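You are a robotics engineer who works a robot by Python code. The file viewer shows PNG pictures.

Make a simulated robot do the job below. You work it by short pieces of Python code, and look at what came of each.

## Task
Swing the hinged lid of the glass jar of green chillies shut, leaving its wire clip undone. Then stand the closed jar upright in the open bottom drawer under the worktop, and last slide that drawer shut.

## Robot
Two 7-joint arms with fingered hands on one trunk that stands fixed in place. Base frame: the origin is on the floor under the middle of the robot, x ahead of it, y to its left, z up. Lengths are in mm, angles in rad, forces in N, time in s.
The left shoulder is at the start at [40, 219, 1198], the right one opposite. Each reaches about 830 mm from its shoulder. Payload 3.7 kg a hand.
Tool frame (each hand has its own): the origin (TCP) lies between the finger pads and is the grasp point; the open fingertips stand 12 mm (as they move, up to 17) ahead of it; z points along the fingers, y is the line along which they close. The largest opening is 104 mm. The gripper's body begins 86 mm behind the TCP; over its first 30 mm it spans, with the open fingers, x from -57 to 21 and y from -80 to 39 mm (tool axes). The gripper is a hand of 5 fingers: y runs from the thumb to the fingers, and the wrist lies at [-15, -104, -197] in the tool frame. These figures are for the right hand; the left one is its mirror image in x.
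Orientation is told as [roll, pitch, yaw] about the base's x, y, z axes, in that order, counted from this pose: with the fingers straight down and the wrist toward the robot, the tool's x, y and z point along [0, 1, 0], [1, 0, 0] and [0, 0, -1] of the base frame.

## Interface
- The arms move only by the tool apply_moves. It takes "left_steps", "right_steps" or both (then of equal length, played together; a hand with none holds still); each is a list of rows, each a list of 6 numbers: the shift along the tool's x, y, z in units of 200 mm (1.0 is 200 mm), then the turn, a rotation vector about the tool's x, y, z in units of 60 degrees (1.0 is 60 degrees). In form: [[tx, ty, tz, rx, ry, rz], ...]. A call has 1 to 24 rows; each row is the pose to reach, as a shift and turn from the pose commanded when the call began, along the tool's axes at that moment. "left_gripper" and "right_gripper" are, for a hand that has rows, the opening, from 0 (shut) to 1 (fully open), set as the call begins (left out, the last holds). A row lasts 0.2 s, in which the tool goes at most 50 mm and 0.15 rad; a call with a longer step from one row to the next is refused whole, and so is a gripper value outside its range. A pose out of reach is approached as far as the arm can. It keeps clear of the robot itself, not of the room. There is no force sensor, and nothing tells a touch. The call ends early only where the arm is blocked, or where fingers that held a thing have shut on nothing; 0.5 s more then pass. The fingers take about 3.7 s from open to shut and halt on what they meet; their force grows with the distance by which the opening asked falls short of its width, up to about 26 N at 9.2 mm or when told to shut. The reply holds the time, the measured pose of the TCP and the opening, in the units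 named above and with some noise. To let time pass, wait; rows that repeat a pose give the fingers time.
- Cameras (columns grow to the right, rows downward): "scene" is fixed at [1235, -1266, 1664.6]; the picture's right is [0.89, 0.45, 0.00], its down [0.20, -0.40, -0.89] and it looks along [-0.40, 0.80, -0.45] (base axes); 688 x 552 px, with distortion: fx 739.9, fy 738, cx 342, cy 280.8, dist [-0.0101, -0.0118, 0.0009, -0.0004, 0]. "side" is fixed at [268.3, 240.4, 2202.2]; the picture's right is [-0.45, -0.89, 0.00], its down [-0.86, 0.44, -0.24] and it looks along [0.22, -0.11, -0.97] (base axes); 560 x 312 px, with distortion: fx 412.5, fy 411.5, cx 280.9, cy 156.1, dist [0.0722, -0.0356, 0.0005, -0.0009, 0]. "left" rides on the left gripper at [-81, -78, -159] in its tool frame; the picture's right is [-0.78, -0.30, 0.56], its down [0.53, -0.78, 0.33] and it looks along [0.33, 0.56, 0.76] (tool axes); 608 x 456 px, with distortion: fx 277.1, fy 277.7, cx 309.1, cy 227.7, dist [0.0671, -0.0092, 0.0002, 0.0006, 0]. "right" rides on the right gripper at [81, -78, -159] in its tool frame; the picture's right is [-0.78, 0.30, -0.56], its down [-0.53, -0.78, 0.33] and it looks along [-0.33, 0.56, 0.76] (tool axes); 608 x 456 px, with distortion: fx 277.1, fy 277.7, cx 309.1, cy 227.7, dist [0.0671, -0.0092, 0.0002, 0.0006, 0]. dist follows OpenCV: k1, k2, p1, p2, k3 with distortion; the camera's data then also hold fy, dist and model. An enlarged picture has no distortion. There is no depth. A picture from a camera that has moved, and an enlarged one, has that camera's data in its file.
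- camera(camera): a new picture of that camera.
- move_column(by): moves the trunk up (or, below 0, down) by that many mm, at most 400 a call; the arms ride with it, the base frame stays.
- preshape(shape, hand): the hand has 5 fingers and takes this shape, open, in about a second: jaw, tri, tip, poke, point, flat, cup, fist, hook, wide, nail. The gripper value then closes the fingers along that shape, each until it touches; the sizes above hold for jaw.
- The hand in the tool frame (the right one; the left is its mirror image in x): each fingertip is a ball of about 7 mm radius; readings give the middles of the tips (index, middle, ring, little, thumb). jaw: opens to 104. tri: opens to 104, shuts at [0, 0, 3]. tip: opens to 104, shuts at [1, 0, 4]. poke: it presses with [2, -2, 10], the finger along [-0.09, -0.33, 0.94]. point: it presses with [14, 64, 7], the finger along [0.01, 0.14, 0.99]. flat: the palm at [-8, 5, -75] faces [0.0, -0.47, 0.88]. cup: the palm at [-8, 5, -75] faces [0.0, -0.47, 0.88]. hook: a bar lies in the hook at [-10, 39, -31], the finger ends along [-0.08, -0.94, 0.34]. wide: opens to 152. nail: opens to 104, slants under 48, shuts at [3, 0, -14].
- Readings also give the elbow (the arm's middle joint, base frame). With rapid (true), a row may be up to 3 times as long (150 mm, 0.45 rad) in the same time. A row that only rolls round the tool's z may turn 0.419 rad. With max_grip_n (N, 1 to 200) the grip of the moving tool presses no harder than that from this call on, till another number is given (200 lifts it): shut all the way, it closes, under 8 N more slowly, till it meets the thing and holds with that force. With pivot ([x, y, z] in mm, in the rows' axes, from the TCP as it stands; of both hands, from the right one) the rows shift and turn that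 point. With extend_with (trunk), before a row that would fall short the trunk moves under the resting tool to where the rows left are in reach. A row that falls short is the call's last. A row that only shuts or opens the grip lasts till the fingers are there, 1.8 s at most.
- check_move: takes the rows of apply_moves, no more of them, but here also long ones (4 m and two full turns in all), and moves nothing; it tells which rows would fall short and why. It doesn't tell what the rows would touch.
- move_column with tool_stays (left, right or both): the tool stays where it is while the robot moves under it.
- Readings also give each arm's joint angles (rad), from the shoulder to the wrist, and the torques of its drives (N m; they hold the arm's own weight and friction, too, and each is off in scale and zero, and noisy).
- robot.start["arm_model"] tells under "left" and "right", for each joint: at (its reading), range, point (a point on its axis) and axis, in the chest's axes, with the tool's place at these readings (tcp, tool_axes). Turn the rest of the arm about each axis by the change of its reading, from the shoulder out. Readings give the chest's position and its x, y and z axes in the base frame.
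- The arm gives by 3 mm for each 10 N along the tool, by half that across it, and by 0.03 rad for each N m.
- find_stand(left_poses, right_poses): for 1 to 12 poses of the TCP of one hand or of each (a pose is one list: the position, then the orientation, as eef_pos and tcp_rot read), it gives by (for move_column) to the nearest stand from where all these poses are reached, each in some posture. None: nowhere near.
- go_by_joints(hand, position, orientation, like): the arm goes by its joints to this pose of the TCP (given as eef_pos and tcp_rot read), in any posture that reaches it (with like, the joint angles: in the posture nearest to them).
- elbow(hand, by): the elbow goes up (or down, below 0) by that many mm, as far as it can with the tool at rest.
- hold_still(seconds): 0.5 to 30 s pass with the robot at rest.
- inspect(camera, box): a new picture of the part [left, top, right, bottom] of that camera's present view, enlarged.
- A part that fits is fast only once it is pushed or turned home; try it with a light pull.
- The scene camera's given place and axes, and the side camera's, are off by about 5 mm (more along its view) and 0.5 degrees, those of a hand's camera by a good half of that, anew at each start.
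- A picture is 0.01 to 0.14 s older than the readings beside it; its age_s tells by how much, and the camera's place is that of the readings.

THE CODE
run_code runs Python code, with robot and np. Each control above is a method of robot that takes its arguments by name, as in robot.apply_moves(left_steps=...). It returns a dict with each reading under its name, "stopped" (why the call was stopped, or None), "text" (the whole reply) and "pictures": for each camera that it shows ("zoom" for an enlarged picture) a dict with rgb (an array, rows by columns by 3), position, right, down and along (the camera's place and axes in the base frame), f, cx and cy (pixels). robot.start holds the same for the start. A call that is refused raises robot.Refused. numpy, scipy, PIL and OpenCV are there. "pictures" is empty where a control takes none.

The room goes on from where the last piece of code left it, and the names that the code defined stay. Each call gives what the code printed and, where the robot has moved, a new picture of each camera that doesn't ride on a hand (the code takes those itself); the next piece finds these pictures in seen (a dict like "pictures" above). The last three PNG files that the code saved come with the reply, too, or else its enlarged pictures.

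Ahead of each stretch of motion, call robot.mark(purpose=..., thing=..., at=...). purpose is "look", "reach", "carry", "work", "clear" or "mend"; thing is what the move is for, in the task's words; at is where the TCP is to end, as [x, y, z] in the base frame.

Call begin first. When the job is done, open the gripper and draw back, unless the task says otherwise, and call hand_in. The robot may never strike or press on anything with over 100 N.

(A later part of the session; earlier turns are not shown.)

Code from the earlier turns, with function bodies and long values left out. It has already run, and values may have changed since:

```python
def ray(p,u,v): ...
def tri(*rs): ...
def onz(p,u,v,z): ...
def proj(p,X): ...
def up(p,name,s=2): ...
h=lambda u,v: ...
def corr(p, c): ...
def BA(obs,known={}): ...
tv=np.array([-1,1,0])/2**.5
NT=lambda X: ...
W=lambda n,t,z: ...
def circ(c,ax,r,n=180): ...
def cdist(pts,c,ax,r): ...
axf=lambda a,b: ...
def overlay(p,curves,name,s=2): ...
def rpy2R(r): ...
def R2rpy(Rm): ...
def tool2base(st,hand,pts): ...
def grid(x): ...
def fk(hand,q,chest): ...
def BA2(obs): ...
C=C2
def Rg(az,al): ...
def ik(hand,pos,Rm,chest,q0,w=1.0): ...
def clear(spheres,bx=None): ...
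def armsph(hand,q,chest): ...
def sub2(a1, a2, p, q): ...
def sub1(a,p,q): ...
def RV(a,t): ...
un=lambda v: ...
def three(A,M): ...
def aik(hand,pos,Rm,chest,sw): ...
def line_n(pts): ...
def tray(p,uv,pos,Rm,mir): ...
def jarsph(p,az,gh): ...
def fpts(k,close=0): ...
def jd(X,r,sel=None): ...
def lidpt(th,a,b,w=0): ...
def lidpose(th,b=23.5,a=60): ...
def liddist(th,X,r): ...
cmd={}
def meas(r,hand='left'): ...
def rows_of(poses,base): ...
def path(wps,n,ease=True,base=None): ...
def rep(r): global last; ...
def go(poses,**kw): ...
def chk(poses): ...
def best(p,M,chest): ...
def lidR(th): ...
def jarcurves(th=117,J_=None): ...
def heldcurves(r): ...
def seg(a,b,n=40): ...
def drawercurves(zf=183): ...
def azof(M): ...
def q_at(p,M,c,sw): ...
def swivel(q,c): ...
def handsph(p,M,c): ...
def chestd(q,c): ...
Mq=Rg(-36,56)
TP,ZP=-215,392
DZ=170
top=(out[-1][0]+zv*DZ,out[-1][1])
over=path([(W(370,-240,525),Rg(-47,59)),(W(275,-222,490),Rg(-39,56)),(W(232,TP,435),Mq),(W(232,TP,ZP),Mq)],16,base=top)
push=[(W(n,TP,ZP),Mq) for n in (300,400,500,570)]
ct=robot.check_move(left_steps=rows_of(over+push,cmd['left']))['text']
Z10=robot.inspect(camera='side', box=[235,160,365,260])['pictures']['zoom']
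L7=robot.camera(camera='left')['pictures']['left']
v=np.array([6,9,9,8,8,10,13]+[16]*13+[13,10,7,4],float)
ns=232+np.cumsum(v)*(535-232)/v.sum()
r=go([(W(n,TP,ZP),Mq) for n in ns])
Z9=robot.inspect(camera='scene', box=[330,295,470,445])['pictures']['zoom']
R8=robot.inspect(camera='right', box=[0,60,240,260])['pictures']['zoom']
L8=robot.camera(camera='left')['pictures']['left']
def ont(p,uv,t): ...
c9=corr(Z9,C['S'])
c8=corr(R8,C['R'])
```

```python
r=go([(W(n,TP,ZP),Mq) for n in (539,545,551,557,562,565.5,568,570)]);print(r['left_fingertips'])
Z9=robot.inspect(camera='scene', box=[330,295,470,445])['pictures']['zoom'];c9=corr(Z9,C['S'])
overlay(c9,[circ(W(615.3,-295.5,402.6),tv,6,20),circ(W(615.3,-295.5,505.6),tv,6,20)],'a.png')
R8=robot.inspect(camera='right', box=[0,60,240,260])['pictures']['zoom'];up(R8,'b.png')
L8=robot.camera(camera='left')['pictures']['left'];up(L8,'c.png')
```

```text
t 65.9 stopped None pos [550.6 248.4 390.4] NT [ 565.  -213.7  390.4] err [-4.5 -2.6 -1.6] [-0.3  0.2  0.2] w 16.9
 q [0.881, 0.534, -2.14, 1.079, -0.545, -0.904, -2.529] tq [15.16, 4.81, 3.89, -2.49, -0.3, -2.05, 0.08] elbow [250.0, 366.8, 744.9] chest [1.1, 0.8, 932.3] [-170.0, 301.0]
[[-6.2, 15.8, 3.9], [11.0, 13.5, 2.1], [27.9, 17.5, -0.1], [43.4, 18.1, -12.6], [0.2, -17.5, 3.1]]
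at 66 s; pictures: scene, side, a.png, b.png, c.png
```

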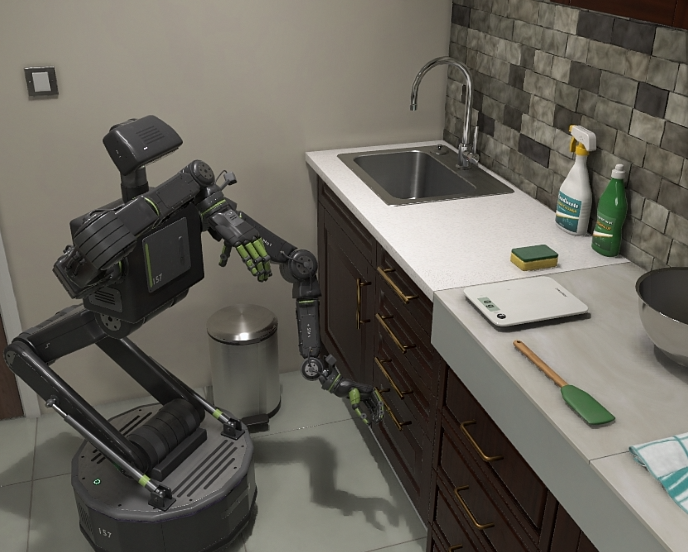

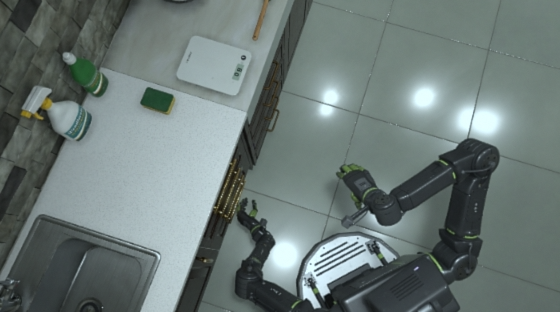

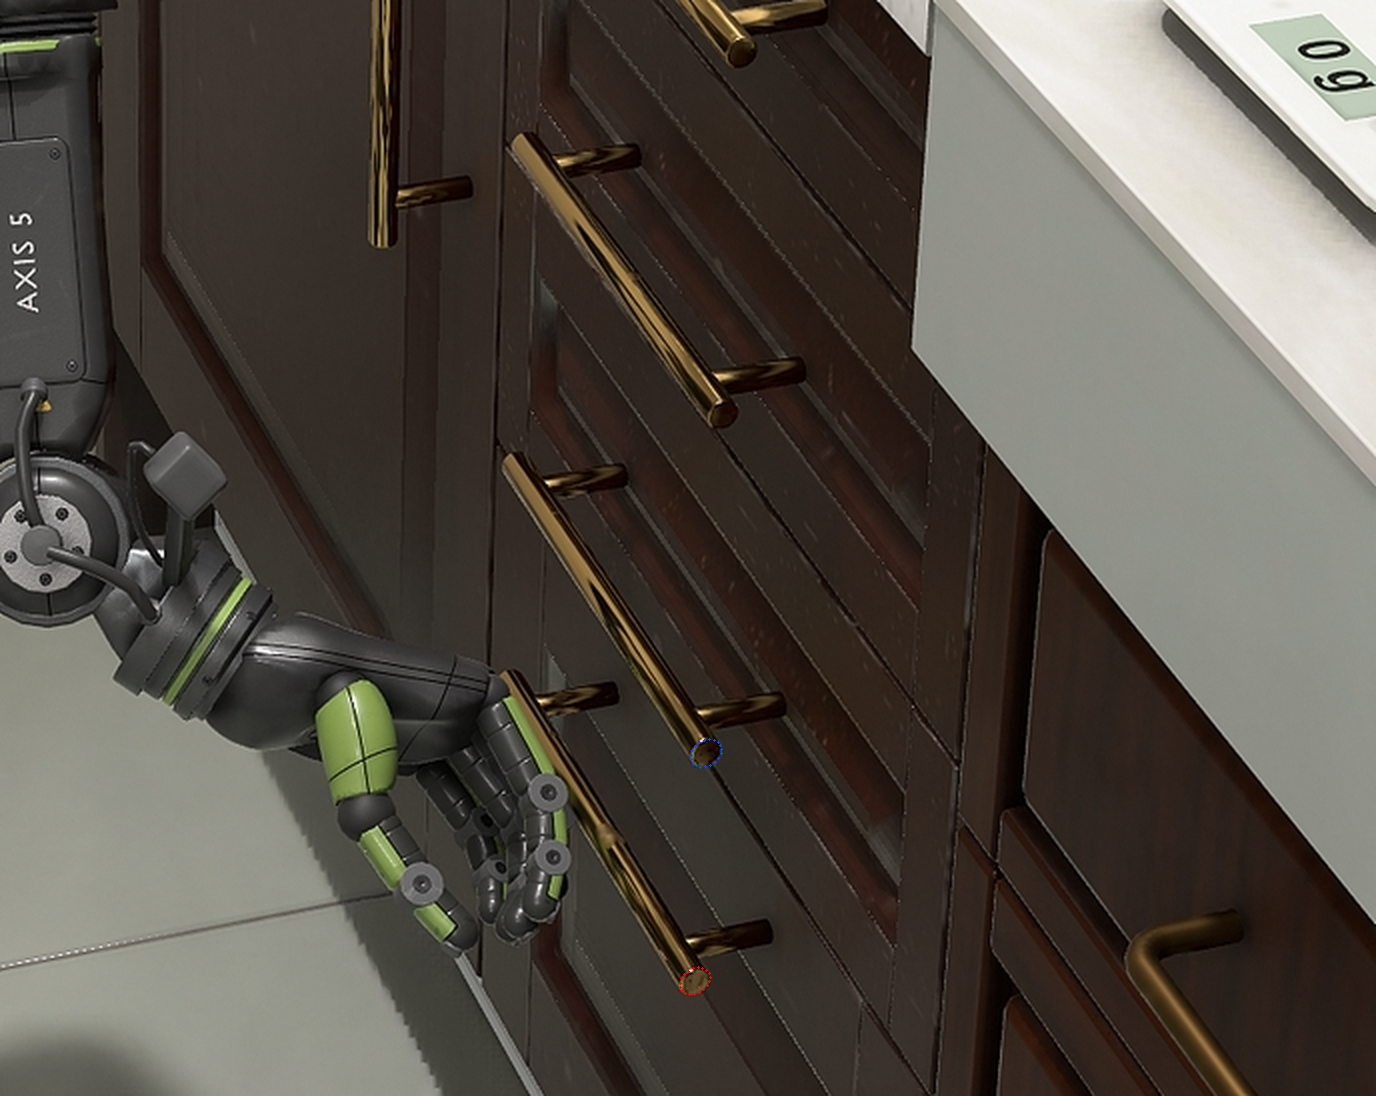

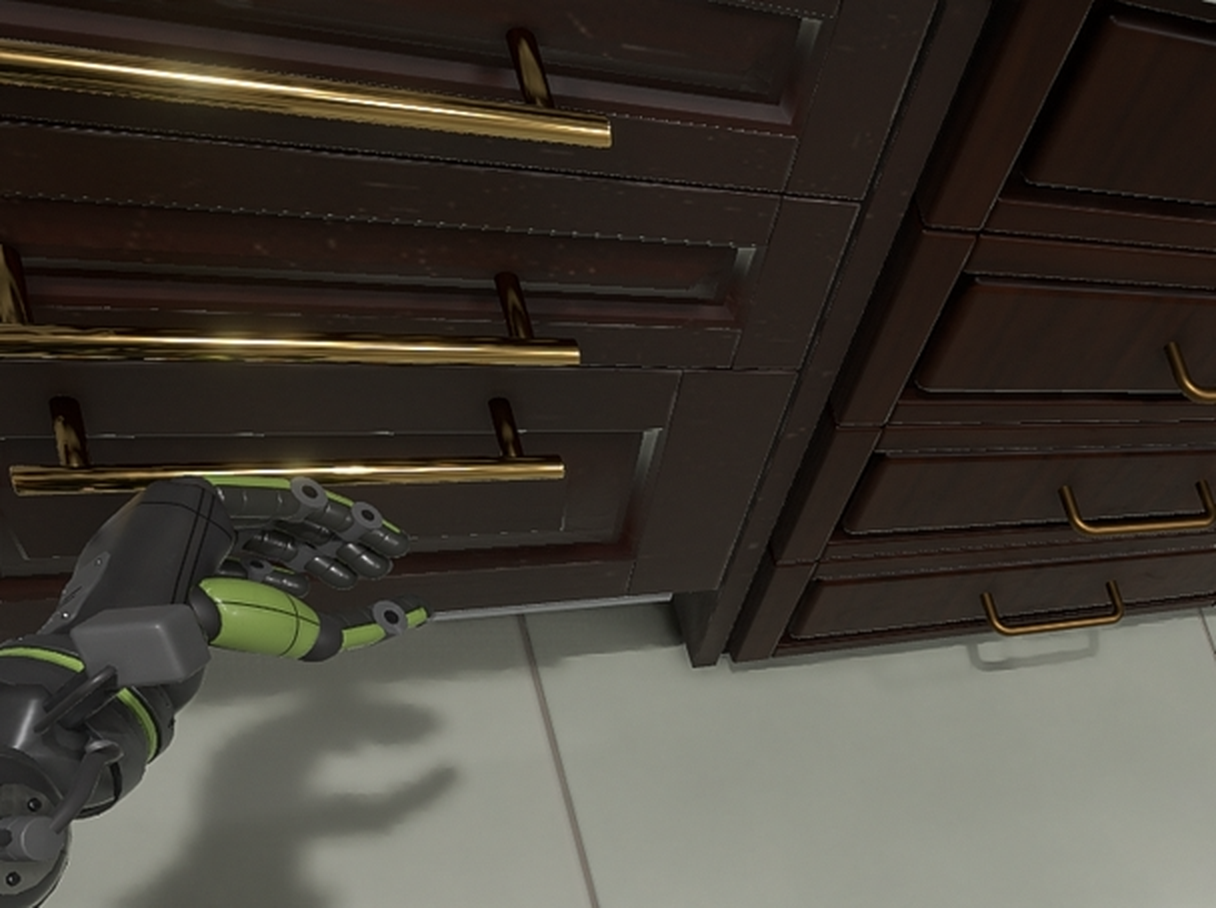

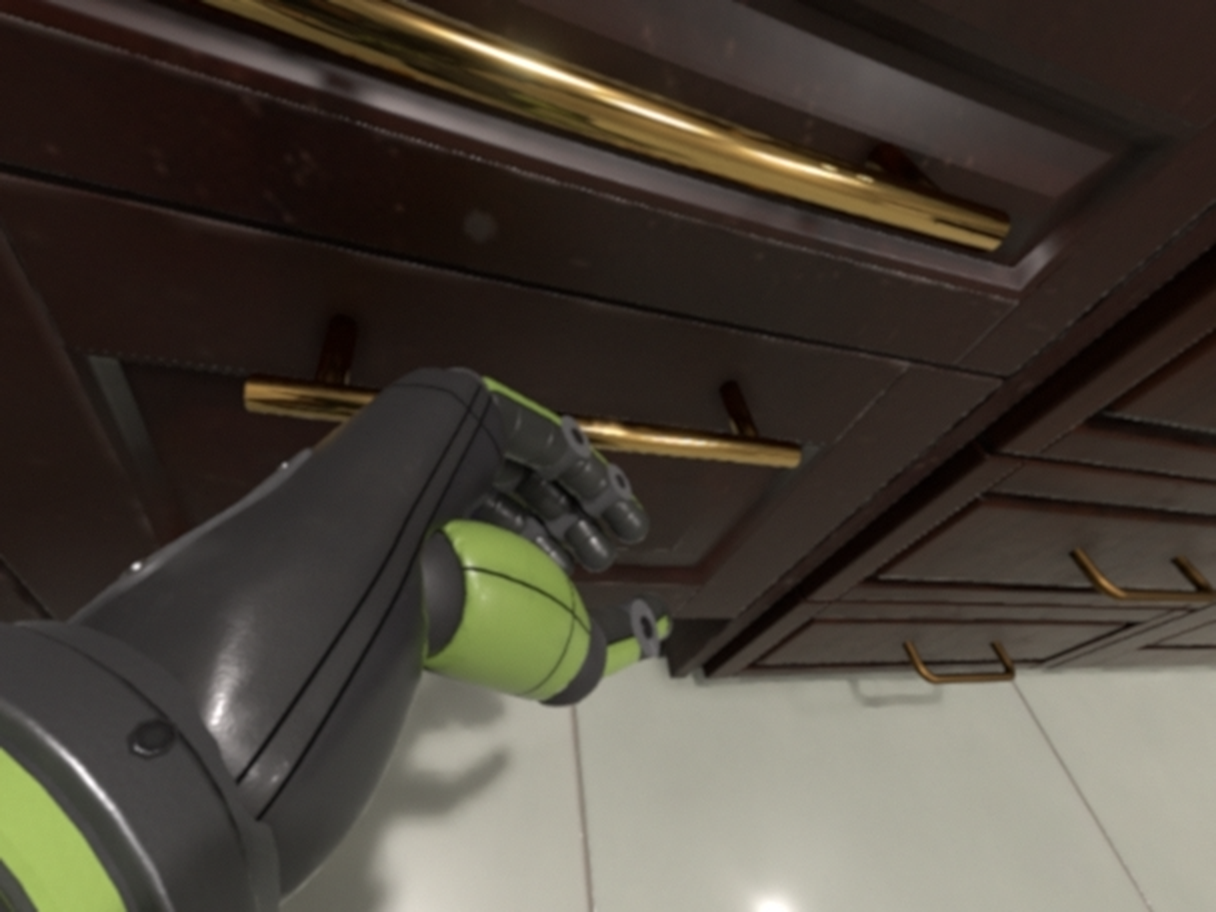

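```python
back=path([(W(520,TP,397),Mq),(W(400,TP,450),Mq)],10)
robot.mark(purpose='clear',thing='bottom drawer',at=back[-1][0].tolist())
r=go(back,left_gripper=0.68)
Z9=robot.inspect(camera='scene', box=[330,295,470,445])['pictures']['zoom'];c9=corr(Z9,C['S'])
overlay(c9,[circ(W(615.3,-295.5,402.6),tv,6,20),circ(W(615.3,-295.5,505.6),tv,6,20)],'a.png')
```

```text
t 68.3 stopped None pos [431.3 129.9 450.1] NT [ 396.8 -213.1  450.1] err [-3.6 -0.9  0.1] [ 0.1 -0.   0.1] w 105.0
 q [0.862, 0.538, -2.135, 1.688, -0.438, -1.457, -2.836] tq [9.05, 0.37, 2.83, 2.61, -0.95, -0.75, 0.13] elbow [245.5, 368.9, 741.2] chest [1.0, 0.6, 932.8] [-170.0, 301.0]
at 68 s; pictures: scene, side, a.png
```

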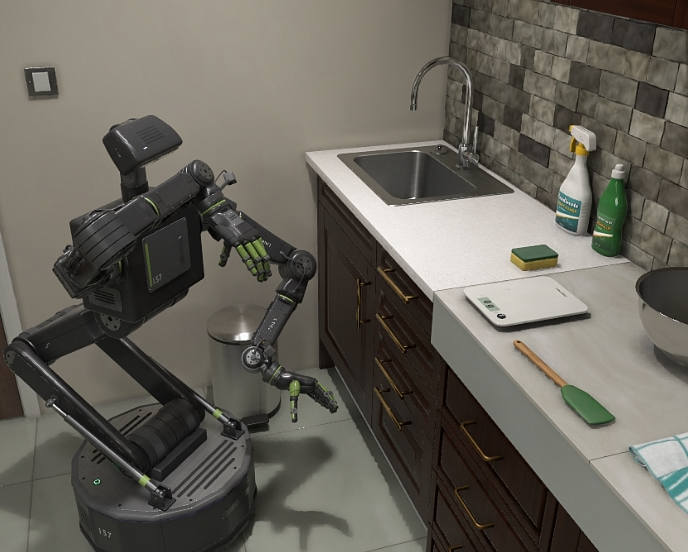

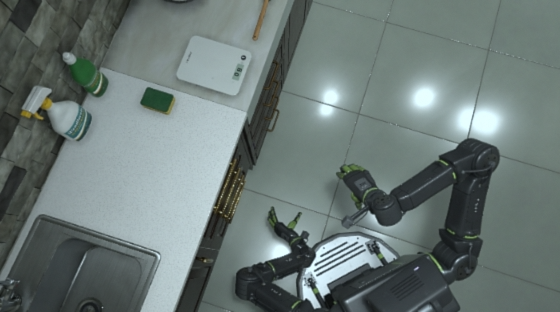

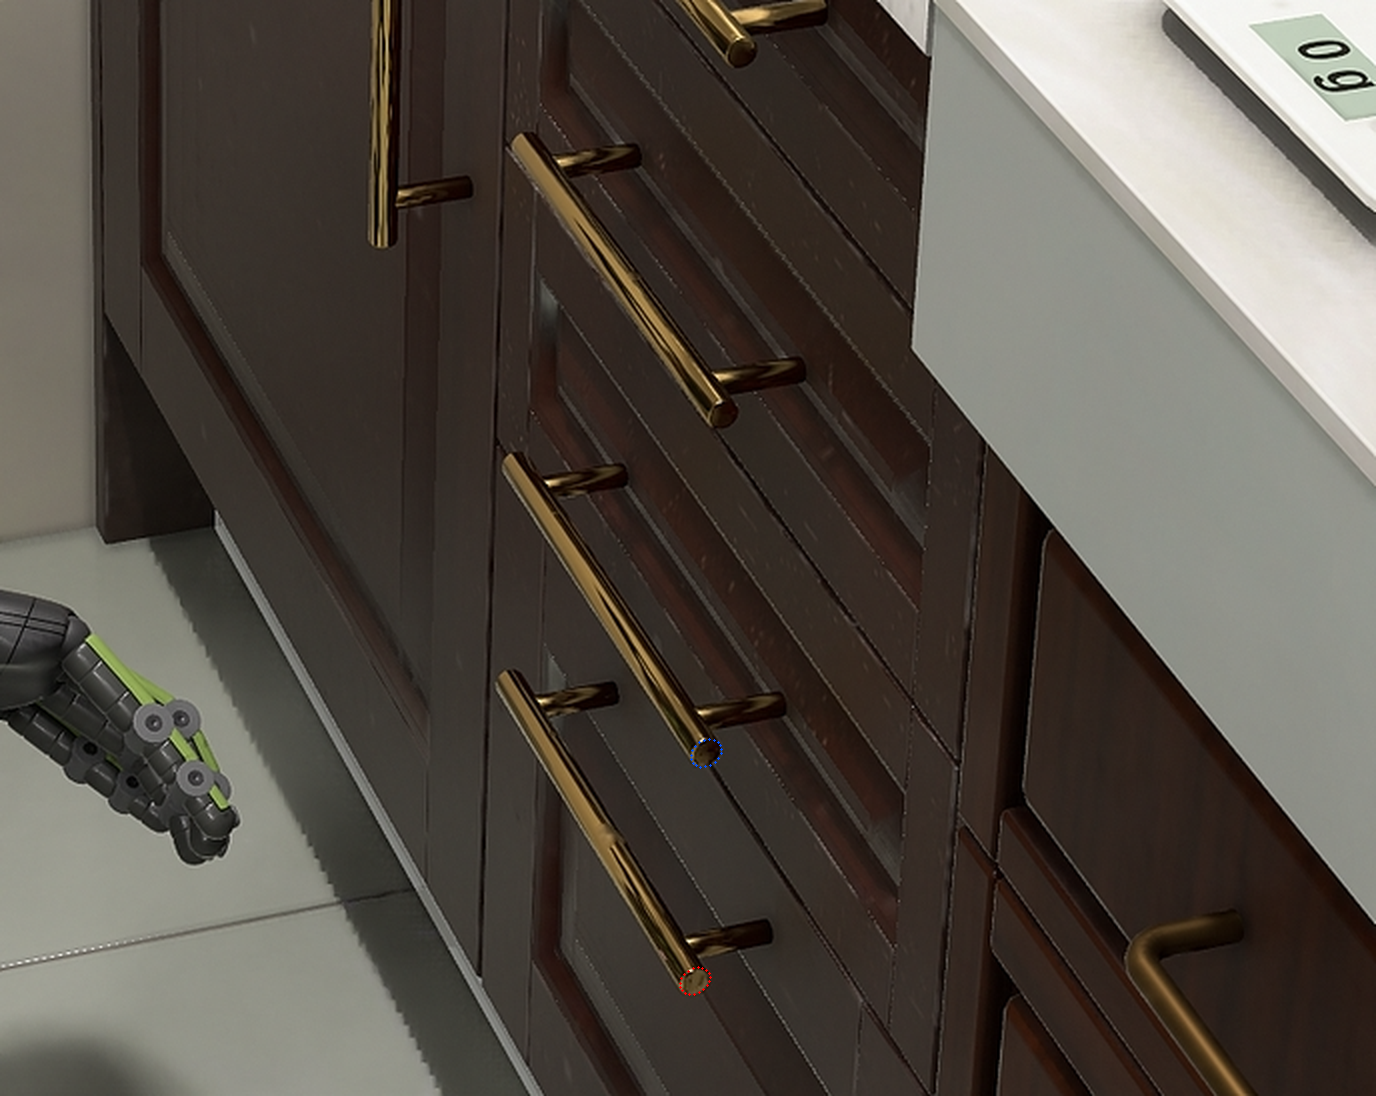

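Request:
hand_in()

```text
Handed in.
```

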